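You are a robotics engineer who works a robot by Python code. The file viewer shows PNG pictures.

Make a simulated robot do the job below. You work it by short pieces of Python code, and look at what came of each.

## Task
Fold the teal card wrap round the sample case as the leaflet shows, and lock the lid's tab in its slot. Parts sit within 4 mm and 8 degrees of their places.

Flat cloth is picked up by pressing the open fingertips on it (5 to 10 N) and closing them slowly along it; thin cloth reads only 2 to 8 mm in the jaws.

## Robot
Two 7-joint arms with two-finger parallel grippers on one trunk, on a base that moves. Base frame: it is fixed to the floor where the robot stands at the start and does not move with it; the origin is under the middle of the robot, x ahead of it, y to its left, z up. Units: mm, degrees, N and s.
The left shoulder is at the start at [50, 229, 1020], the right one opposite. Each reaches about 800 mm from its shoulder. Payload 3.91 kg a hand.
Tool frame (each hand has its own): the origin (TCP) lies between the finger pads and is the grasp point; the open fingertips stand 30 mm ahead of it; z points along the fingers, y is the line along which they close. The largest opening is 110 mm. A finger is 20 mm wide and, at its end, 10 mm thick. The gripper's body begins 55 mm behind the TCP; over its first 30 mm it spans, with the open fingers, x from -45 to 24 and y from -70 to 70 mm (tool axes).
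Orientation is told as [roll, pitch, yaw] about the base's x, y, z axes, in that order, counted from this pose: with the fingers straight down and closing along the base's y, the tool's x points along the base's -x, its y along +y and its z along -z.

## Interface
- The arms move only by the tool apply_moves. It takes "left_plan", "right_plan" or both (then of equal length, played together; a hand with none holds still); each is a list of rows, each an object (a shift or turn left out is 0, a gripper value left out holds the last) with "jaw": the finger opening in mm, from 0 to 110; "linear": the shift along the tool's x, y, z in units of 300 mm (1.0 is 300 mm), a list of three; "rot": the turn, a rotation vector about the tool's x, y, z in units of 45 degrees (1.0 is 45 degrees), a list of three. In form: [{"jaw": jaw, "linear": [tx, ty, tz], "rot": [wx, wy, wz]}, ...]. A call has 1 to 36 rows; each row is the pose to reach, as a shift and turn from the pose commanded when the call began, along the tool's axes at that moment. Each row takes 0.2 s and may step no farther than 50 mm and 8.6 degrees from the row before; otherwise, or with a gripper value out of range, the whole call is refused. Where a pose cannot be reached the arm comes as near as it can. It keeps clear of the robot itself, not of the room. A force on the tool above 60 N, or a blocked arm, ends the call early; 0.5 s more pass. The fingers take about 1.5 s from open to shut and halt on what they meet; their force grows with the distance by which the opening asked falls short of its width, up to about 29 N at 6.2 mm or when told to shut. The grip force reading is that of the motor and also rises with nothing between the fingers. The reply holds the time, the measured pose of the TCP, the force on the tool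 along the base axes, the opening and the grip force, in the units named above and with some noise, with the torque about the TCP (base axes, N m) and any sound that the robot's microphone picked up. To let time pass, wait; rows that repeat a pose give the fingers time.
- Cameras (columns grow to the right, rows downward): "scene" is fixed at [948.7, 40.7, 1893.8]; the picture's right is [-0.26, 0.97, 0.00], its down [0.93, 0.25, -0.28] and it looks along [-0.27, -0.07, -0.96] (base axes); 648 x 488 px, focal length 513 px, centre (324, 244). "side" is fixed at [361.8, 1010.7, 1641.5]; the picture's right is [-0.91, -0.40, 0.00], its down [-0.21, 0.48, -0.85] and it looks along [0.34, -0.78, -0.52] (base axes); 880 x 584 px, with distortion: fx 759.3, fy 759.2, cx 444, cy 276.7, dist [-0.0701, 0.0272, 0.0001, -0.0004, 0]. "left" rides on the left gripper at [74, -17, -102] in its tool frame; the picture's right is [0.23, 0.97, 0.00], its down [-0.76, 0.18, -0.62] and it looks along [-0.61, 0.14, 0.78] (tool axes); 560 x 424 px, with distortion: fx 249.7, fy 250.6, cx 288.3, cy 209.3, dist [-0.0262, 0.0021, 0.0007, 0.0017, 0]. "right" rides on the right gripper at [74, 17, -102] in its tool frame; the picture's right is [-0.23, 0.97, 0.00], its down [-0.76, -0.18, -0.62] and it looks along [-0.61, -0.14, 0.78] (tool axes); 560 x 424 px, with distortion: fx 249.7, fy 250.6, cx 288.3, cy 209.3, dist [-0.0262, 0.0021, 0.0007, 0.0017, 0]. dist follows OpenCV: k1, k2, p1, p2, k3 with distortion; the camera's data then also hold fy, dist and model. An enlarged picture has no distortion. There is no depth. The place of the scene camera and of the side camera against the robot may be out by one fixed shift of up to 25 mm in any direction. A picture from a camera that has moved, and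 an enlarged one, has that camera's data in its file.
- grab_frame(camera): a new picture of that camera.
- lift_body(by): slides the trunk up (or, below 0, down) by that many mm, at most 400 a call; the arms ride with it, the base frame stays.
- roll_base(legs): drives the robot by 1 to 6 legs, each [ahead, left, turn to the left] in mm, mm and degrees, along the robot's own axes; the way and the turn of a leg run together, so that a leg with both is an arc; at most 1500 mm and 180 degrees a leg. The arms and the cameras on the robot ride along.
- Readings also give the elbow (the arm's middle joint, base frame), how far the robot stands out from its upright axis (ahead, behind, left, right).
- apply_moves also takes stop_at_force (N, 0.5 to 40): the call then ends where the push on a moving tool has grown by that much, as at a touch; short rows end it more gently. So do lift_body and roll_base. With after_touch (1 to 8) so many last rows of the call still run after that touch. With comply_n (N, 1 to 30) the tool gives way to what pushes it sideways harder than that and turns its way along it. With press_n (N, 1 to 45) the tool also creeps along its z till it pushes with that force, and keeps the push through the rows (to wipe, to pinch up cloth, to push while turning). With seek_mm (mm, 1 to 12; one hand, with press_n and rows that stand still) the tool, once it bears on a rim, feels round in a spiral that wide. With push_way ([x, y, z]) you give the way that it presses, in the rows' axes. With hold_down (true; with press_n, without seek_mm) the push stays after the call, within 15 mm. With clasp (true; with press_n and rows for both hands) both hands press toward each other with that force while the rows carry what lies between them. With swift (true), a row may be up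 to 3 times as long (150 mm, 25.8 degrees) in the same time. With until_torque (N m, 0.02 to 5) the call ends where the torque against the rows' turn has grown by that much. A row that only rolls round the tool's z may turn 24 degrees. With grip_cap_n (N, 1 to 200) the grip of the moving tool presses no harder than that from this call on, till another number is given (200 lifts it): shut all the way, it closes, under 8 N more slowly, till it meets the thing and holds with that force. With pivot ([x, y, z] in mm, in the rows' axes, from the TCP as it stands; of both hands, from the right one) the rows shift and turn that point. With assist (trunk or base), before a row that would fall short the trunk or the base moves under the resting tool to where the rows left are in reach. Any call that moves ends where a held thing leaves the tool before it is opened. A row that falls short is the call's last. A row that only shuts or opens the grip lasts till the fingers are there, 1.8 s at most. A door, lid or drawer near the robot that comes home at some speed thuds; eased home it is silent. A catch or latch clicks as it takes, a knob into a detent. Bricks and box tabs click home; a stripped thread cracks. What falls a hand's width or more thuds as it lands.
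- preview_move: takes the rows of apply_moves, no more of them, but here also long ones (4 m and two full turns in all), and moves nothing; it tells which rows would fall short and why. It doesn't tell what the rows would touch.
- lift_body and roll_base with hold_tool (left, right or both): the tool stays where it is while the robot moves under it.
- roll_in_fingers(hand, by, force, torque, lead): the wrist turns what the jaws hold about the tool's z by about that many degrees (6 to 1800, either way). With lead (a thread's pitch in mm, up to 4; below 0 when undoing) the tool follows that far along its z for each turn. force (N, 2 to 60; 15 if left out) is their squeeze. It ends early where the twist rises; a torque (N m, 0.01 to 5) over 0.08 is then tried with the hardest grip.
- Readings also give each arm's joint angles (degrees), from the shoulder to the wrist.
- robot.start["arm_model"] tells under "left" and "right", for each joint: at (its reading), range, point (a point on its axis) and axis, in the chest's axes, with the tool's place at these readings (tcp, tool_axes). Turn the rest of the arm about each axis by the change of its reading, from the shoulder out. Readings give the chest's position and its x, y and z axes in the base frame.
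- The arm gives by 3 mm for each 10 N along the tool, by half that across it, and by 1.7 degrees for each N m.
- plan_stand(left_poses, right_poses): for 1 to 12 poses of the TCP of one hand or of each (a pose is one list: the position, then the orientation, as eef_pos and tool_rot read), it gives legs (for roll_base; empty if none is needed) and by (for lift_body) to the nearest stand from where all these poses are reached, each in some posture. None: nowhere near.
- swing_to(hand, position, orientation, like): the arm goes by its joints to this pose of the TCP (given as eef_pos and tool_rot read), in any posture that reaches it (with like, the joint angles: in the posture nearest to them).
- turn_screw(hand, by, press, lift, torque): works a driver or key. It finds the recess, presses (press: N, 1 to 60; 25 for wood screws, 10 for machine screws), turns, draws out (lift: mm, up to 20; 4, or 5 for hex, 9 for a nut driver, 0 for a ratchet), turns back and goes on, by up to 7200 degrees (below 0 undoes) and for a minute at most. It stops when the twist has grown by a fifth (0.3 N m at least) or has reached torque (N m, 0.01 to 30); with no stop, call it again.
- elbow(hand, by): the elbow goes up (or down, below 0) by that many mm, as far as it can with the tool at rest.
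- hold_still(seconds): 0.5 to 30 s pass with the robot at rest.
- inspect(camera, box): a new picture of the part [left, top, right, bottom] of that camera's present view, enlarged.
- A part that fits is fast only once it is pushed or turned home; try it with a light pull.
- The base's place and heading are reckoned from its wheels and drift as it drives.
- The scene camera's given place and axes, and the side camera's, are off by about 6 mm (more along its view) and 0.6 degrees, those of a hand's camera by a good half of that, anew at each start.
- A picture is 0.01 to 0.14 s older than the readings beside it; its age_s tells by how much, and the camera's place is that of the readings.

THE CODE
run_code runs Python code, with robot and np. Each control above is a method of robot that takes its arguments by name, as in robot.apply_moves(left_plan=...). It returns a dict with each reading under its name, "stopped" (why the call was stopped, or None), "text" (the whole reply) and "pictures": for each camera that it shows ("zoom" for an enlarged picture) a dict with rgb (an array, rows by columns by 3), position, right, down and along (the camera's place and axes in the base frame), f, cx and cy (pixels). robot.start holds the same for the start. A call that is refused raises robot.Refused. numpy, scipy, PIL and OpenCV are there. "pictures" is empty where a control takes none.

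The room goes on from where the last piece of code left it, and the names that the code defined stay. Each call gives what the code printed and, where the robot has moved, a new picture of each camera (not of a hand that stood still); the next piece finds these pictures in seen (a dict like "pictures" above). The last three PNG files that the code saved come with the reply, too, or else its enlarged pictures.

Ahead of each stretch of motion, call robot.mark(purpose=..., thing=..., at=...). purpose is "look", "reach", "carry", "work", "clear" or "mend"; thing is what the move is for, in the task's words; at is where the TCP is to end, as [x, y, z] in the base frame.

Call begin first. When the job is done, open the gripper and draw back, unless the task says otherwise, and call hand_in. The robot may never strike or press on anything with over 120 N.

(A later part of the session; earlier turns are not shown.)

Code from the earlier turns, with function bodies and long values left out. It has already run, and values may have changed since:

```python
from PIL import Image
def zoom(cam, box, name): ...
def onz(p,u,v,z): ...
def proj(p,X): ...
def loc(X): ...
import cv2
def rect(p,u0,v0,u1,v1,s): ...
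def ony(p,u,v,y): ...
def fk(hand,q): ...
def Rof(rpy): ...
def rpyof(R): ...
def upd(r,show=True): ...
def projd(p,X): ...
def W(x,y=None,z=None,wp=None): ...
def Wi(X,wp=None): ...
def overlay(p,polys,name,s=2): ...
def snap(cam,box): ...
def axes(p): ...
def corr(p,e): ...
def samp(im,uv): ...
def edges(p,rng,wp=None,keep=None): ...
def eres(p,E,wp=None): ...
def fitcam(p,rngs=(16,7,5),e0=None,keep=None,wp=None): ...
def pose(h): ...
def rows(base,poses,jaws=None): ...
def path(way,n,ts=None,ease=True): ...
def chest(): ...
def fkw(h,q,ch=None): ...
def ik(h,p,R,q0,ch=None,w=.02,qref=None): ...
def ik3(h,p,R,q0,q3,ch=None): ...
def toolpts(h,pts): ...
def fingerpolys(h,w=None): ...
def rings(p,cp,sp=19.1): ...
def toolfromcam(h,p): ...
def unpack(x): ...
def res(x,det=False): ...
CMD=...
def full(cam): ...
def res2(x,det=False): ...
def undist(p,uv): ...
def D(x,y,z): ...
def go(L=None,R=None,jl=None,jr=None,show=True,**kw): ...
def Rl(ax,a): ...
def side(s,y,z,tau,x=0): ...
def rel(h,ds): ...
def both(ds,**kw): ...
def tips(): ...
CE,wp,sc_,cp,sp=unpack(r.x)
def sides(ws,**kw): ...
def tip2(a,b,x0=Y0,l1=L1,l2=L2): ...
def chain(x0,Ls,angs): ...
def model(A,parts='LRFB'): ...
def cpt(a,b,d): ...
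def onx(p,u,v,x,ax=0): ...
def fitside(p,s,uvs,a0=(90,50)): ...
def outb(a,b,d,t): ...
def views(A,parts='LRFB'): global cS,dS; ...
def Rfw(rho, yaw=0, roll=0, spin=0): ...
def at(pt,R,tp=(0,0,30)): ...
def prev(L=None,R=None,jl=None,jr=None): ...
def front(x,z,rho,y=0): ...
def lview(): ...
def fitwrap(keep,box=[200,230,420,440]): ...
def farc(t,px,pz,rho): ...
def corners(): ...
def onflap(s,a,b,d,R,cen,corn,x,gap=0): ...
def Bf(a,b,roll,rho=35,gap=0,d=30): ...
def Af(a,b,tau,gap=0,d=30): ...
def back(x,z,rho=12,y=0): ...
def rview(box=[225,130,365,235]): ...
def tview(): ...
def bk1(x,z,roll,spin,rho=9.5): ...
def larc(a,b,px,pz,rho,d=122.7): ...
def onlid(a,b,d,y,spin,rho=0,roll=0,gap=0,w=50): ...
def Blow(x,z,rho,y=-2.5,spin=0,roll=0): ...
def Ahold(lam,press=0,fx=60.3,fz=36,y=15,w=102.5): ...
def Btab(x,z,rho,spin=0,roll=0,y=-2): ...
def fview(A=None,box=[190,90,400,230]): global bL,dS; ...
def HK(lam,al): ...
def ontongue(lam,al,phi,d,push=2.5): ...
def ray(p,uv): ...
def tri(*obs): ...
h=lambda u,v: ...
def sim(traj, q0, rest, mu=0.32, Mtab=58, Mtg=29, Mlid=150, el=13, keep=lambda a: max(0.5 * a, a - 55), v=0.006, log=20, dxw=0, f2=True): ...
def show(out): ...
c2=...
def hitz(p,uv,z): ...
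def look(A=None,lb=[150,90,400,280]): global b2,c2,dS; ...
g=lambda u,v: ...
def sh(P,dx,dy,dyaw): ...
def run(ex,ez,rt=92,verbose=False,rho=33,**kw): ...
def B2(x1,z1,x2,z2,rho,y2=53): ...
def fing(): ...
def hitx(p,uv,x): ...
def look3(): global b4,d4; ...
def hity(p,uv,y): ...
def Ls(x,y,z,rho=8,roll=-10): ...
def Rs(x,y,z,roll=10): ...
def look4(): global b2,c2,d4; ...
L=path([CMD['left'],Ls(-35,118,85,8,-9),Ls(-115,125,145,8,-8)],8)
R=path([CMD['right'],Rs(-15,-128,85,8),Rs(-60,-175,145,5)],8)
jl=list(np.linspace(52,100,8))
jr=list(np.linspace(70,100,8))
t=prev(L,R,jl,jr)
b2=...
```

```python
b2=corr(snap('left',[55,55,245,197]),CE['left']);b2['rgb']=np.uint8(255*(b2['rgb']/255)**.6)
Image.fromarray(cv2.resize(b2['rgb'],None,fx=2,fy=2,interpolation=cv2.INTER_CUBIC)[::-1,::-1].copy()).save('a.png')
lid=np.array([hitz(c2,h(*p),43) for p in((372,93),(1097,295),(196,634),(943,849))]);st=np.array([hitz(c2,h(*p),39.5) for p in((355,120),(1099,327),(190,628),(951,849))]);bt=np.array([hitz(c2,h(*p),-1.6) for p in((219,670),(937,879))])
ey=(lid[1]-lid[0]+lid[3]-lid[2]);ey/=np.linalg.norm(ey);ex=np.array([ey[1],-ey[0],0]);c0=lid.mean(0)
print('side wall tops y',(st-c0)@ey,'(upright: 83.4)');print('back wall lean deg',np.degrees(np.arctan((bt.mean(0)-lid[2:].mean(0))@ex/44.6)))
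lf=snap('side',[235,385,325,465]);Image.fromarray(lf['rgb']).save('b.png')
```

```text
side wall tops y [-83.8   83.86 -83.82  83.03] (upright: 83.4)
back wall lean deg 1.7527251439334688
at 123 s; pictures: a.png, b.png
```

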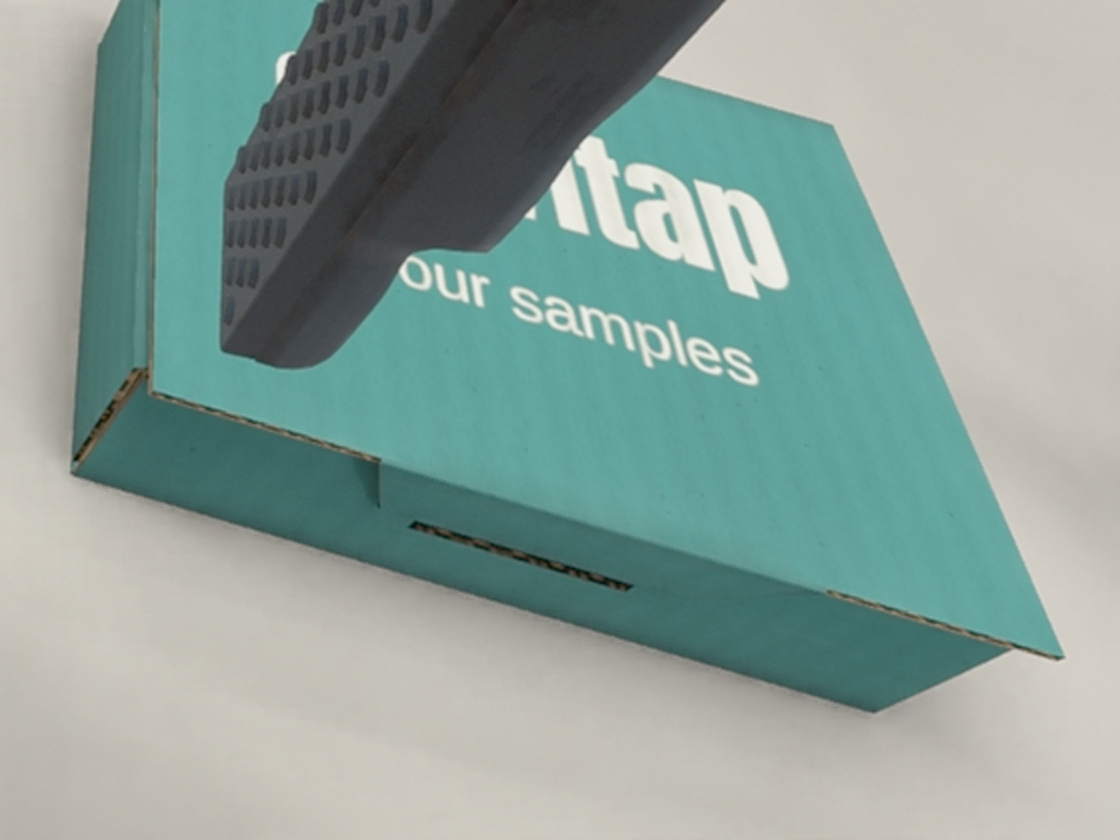

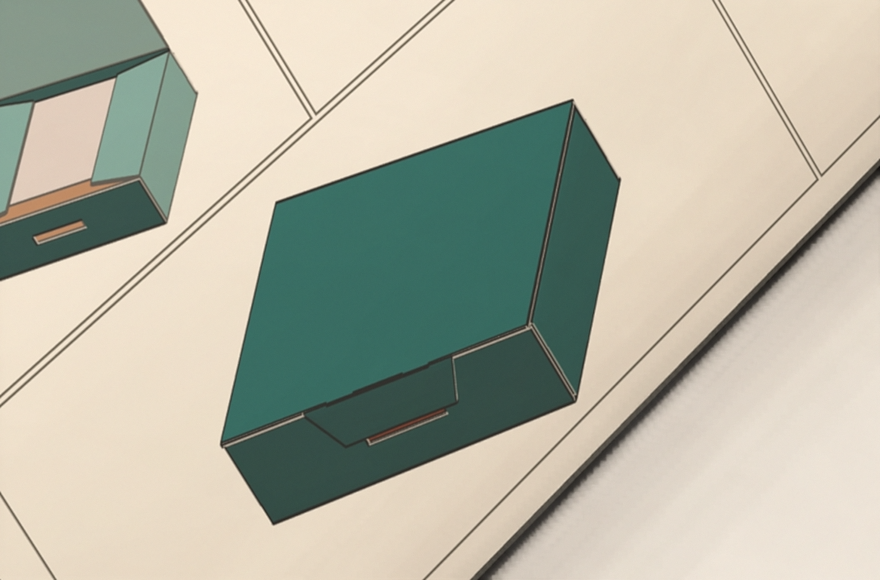

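```python
e1=corr(snap('left',[170,92,245,148]),CE['left']);e1['rgb']=np.uint8(255*(e1['rgb']/255)**.55);overlay(e1,[],'a.png')
e2=corr(snap('left',[58,62,148,130]),CE['left']);e2['rgb']=np.uint8(255*(e2['rgb']/255)**.55);overlay(e2,[],'b.png')
lf=snap('side',[285,298,345,348]);Image.fromarray(lf['rgb']).resize((int(lf['rgb'].shape[1]*1.5),int(lf['rgb'].shape[0]*1.5)),Image.BICUBIC).save('c.png')
```

```text
at 123 s; pictures: a.png, b.png, c.png
```

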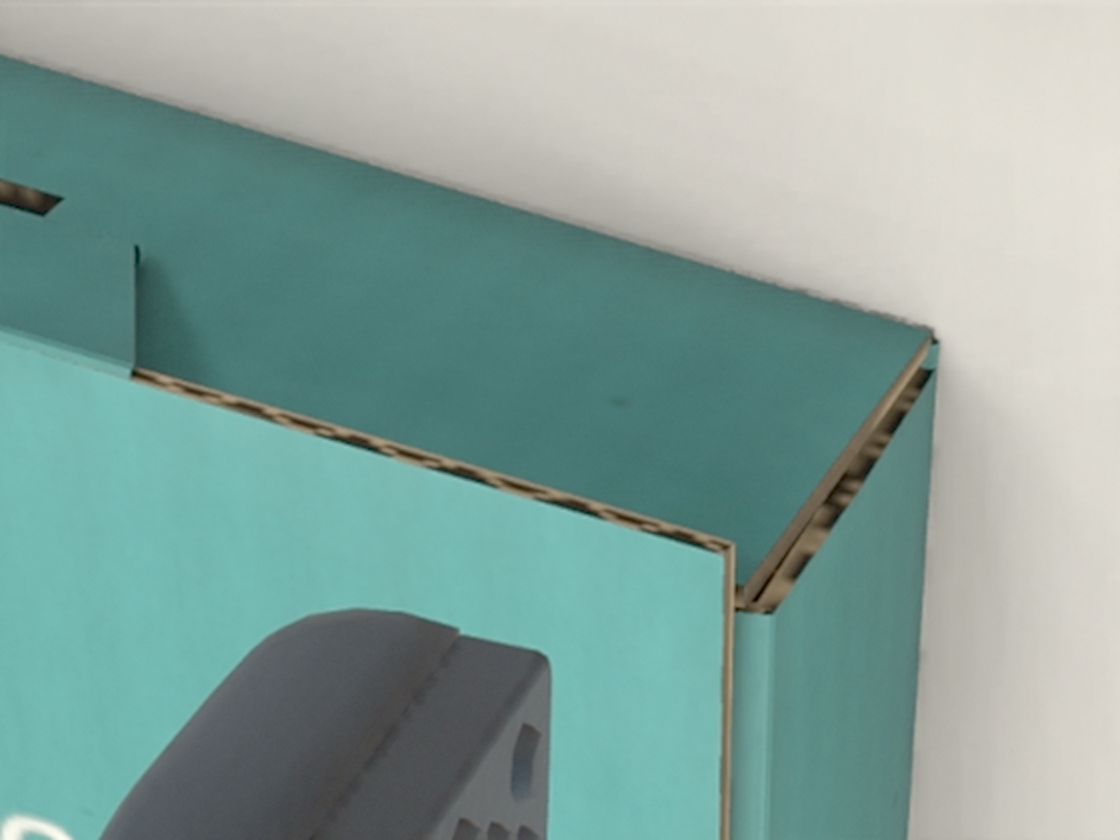

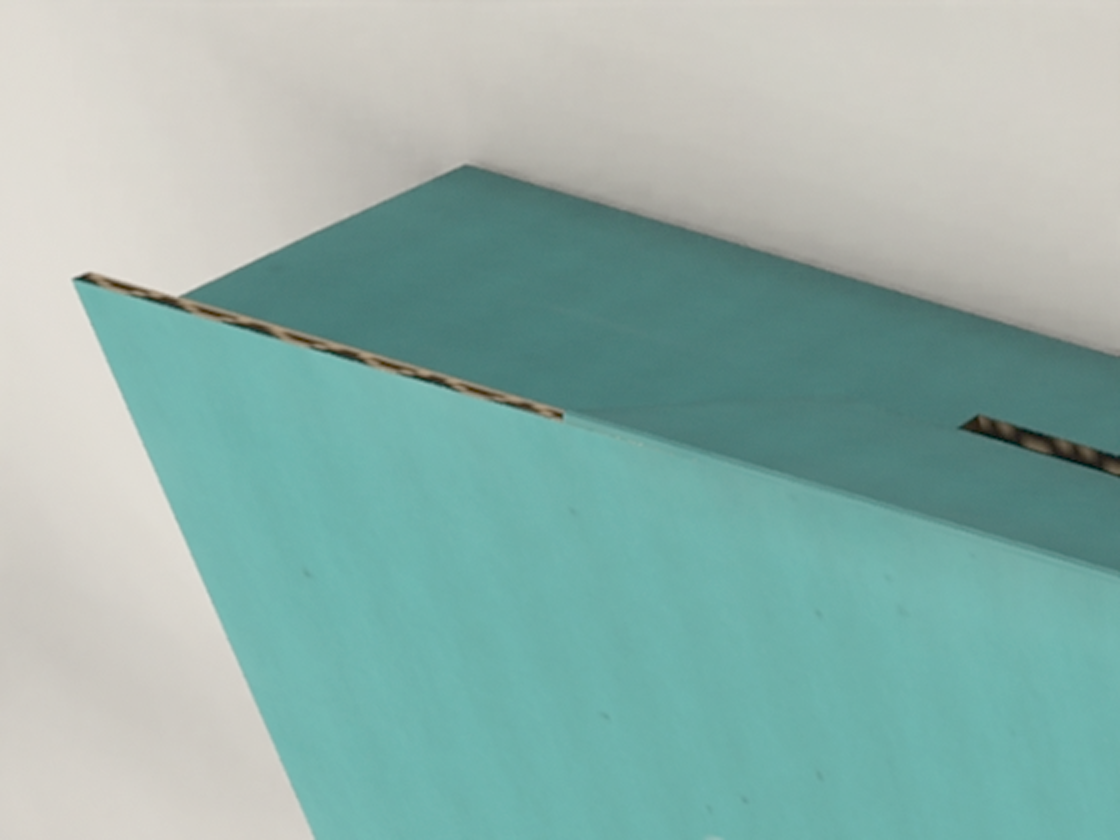

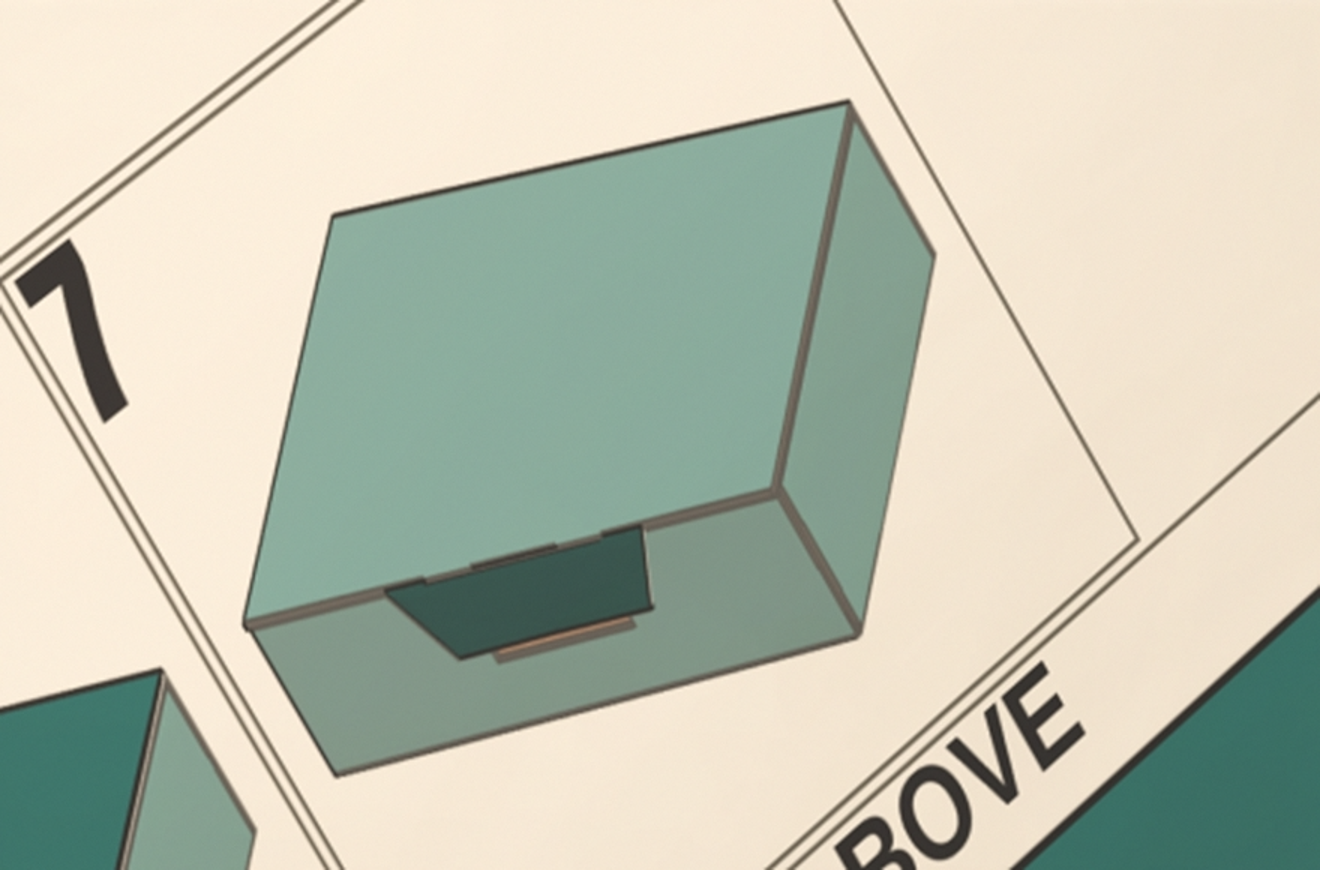

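```python
def bx(P): return np.round([(P-c0)@ex,(P-c0)@ey,P[2]],1)
print('cam',bx(Wi(np.array(e1['position']))))
for n,p,uv,z in[('lid corner L',e1,(724,553),43),('tab hinge L',e1,(131,378),43),('tab outer top',e1,(135,366),42),('knuckle L',e1,(134,245),21.4),('fw bottom L',e1,(931,333),-.8),('fw top L',e1,(748,585),40.4),('sw top',e1,(774,612),39.4),('sw bottom',e1,(934,372),-.8),('slot L',e1,(64,198),17.7),('lid corner R',e2,(73,279),43),('fw bottom R',e2,(466,164),-.8),('tab hinge R',e2,(563,419),43),('slot R',e2,(978,415),17.7)]:
    print(n,bx(hitz(p,h(*uv),z)))
print([bx(p) for p in lid],[bx(p) for p in st],[bx(p) for p in bt])
lf=snap('side',[322,315,392,395]);Image.fromarray(lf['rgb']).resize((int(lf['rgb'].shape[1]*1.5),int(lf['rgb'].shape[0]*1.5)),Image.BICUBIC).save('c.png')
lf=snap('scene',[365,355,435,407]);Image.fromarray(lf['rgb']).resize((int(lf['rgb'].shape[1]*2),int(lf['rgb'].shape[0]*2)),Image.BICUBIC).save('b.png')
lf=snap('side',[245,420,310,462]);Image.fromarray(lf['rgb']).resize((int(lf['rgb'].shape[1]*1.5),int(lf['rgb'].shape[0]*1.5)),Image.BICUBIC).save('a.png')
```

```text
cam [-199.4  164.   262.4]
lid corner L [-62.   83.4  43. ]
tab hinge L [-62.1  42.   43. ]
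tab outer top [-62.5  41.8  42. ]
knuckle L [-59.3  31.3  21.4]
fw bottom L [-58.5  83.4  -0.8]
fw top L [-58.4  84.2  40.4]
sw top [-56.3  85.8  39.4]
sw bottom [-55.4  83.8  -0.8]
slot L [-59.2  24.3  17.7]
lid corner R [-62.2 -79.   43. ]
fw bottom R [-59.  -79.   -0.8]
tab hinge R [-62.5 -37.3  43. ]
slot R [-59.3 -17.9  17.7]
[array([-61.3, -81.5,  43. ]), array([-61.3,  81.6,  43. ]), array([ 61.3, -81.6,  43. ]), array([61.3, 81.4, 43. ])] [array([-55.3, -83.8,  39.5]), array([-55.4,  83.9,  39.5]), array([ 60.1, -83.8,  39.5]), array([60.4, 83. , 39.5])] [array([ 62.5, -81.9,  -1.6]), array([62.8, 81.6, -1.6])]
at 123 s; pictures: c.png, b.png, a.png
```

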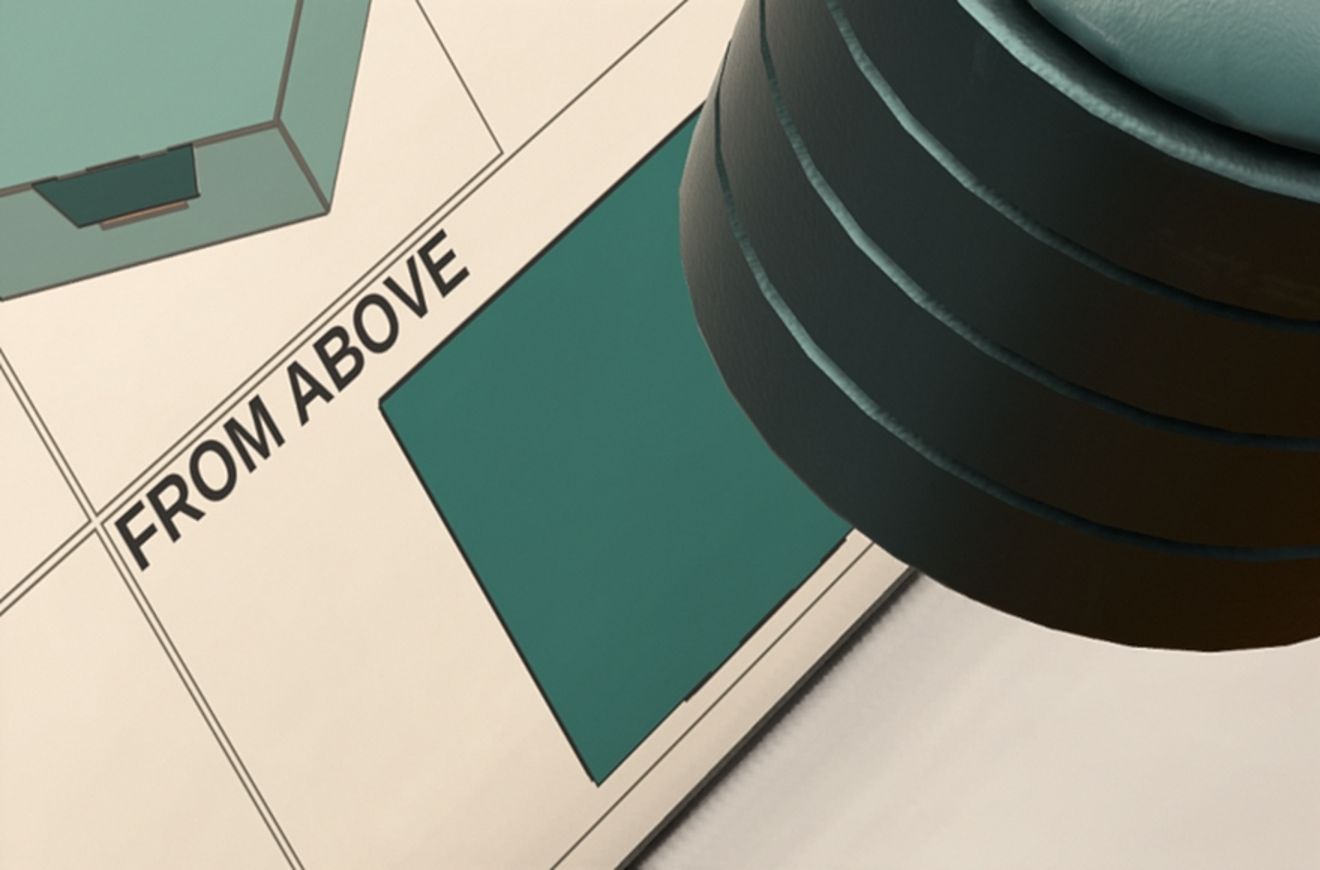

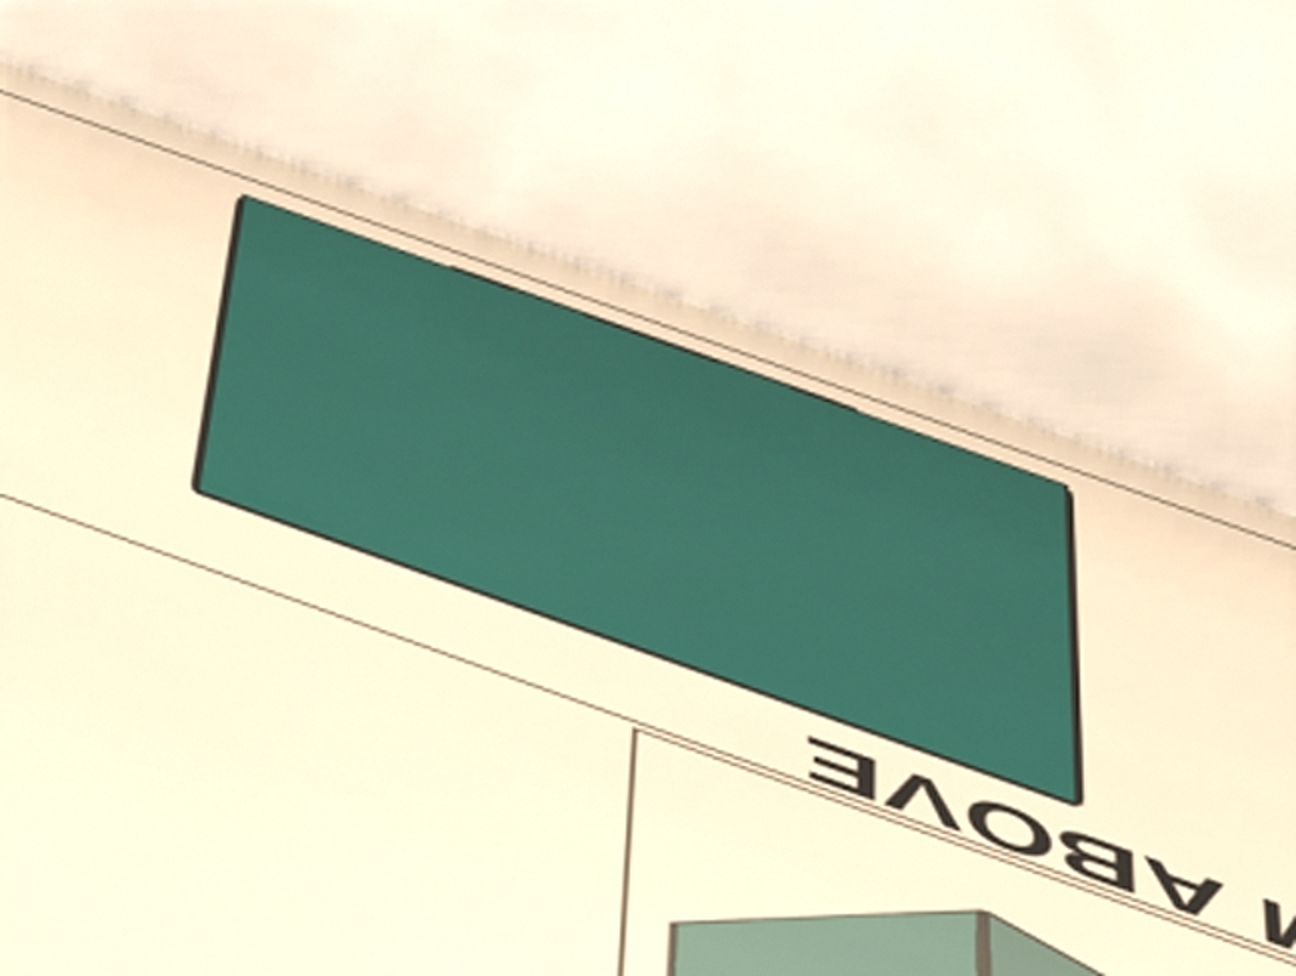

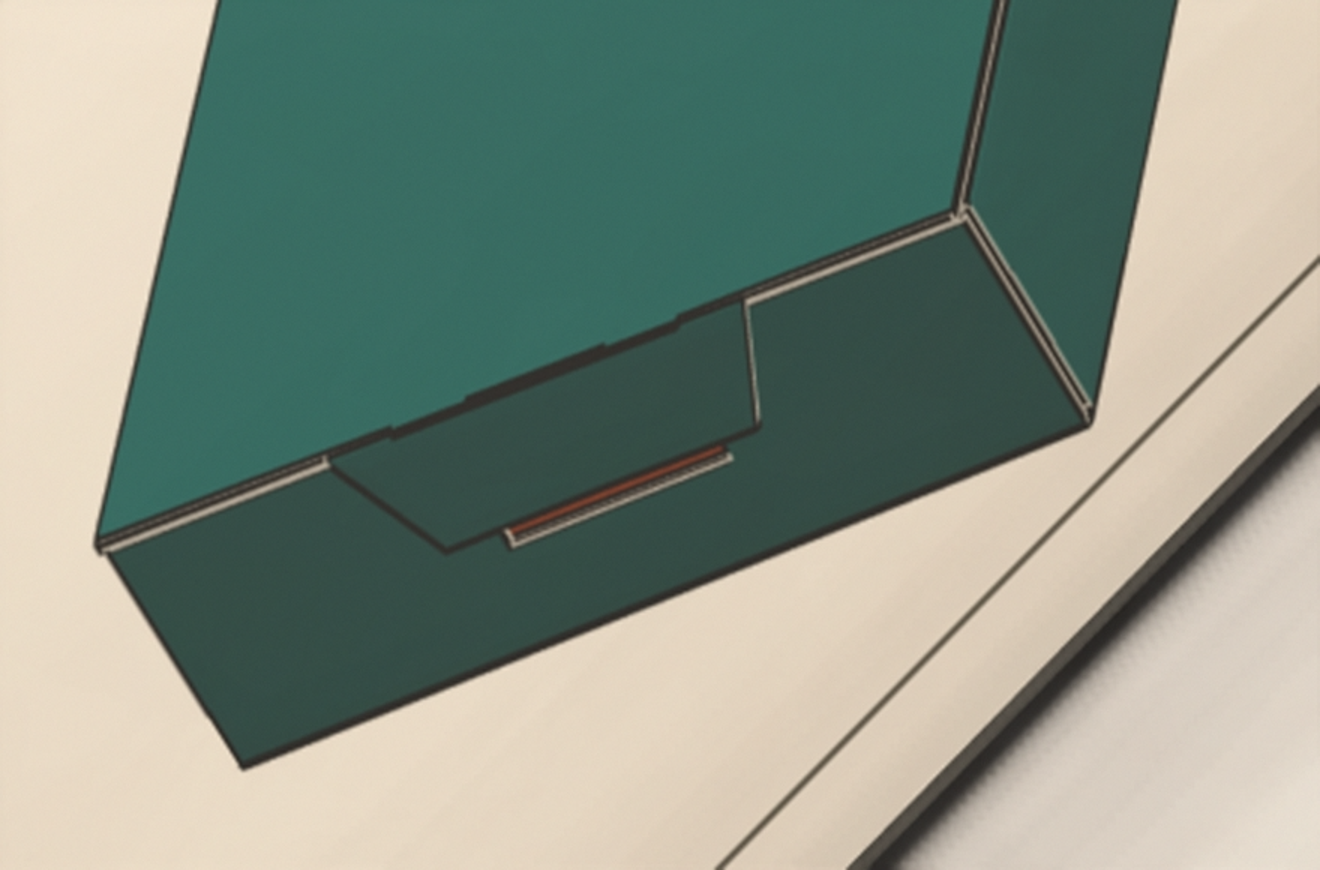

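Request:
hand_in()

```text
Handed in.
```

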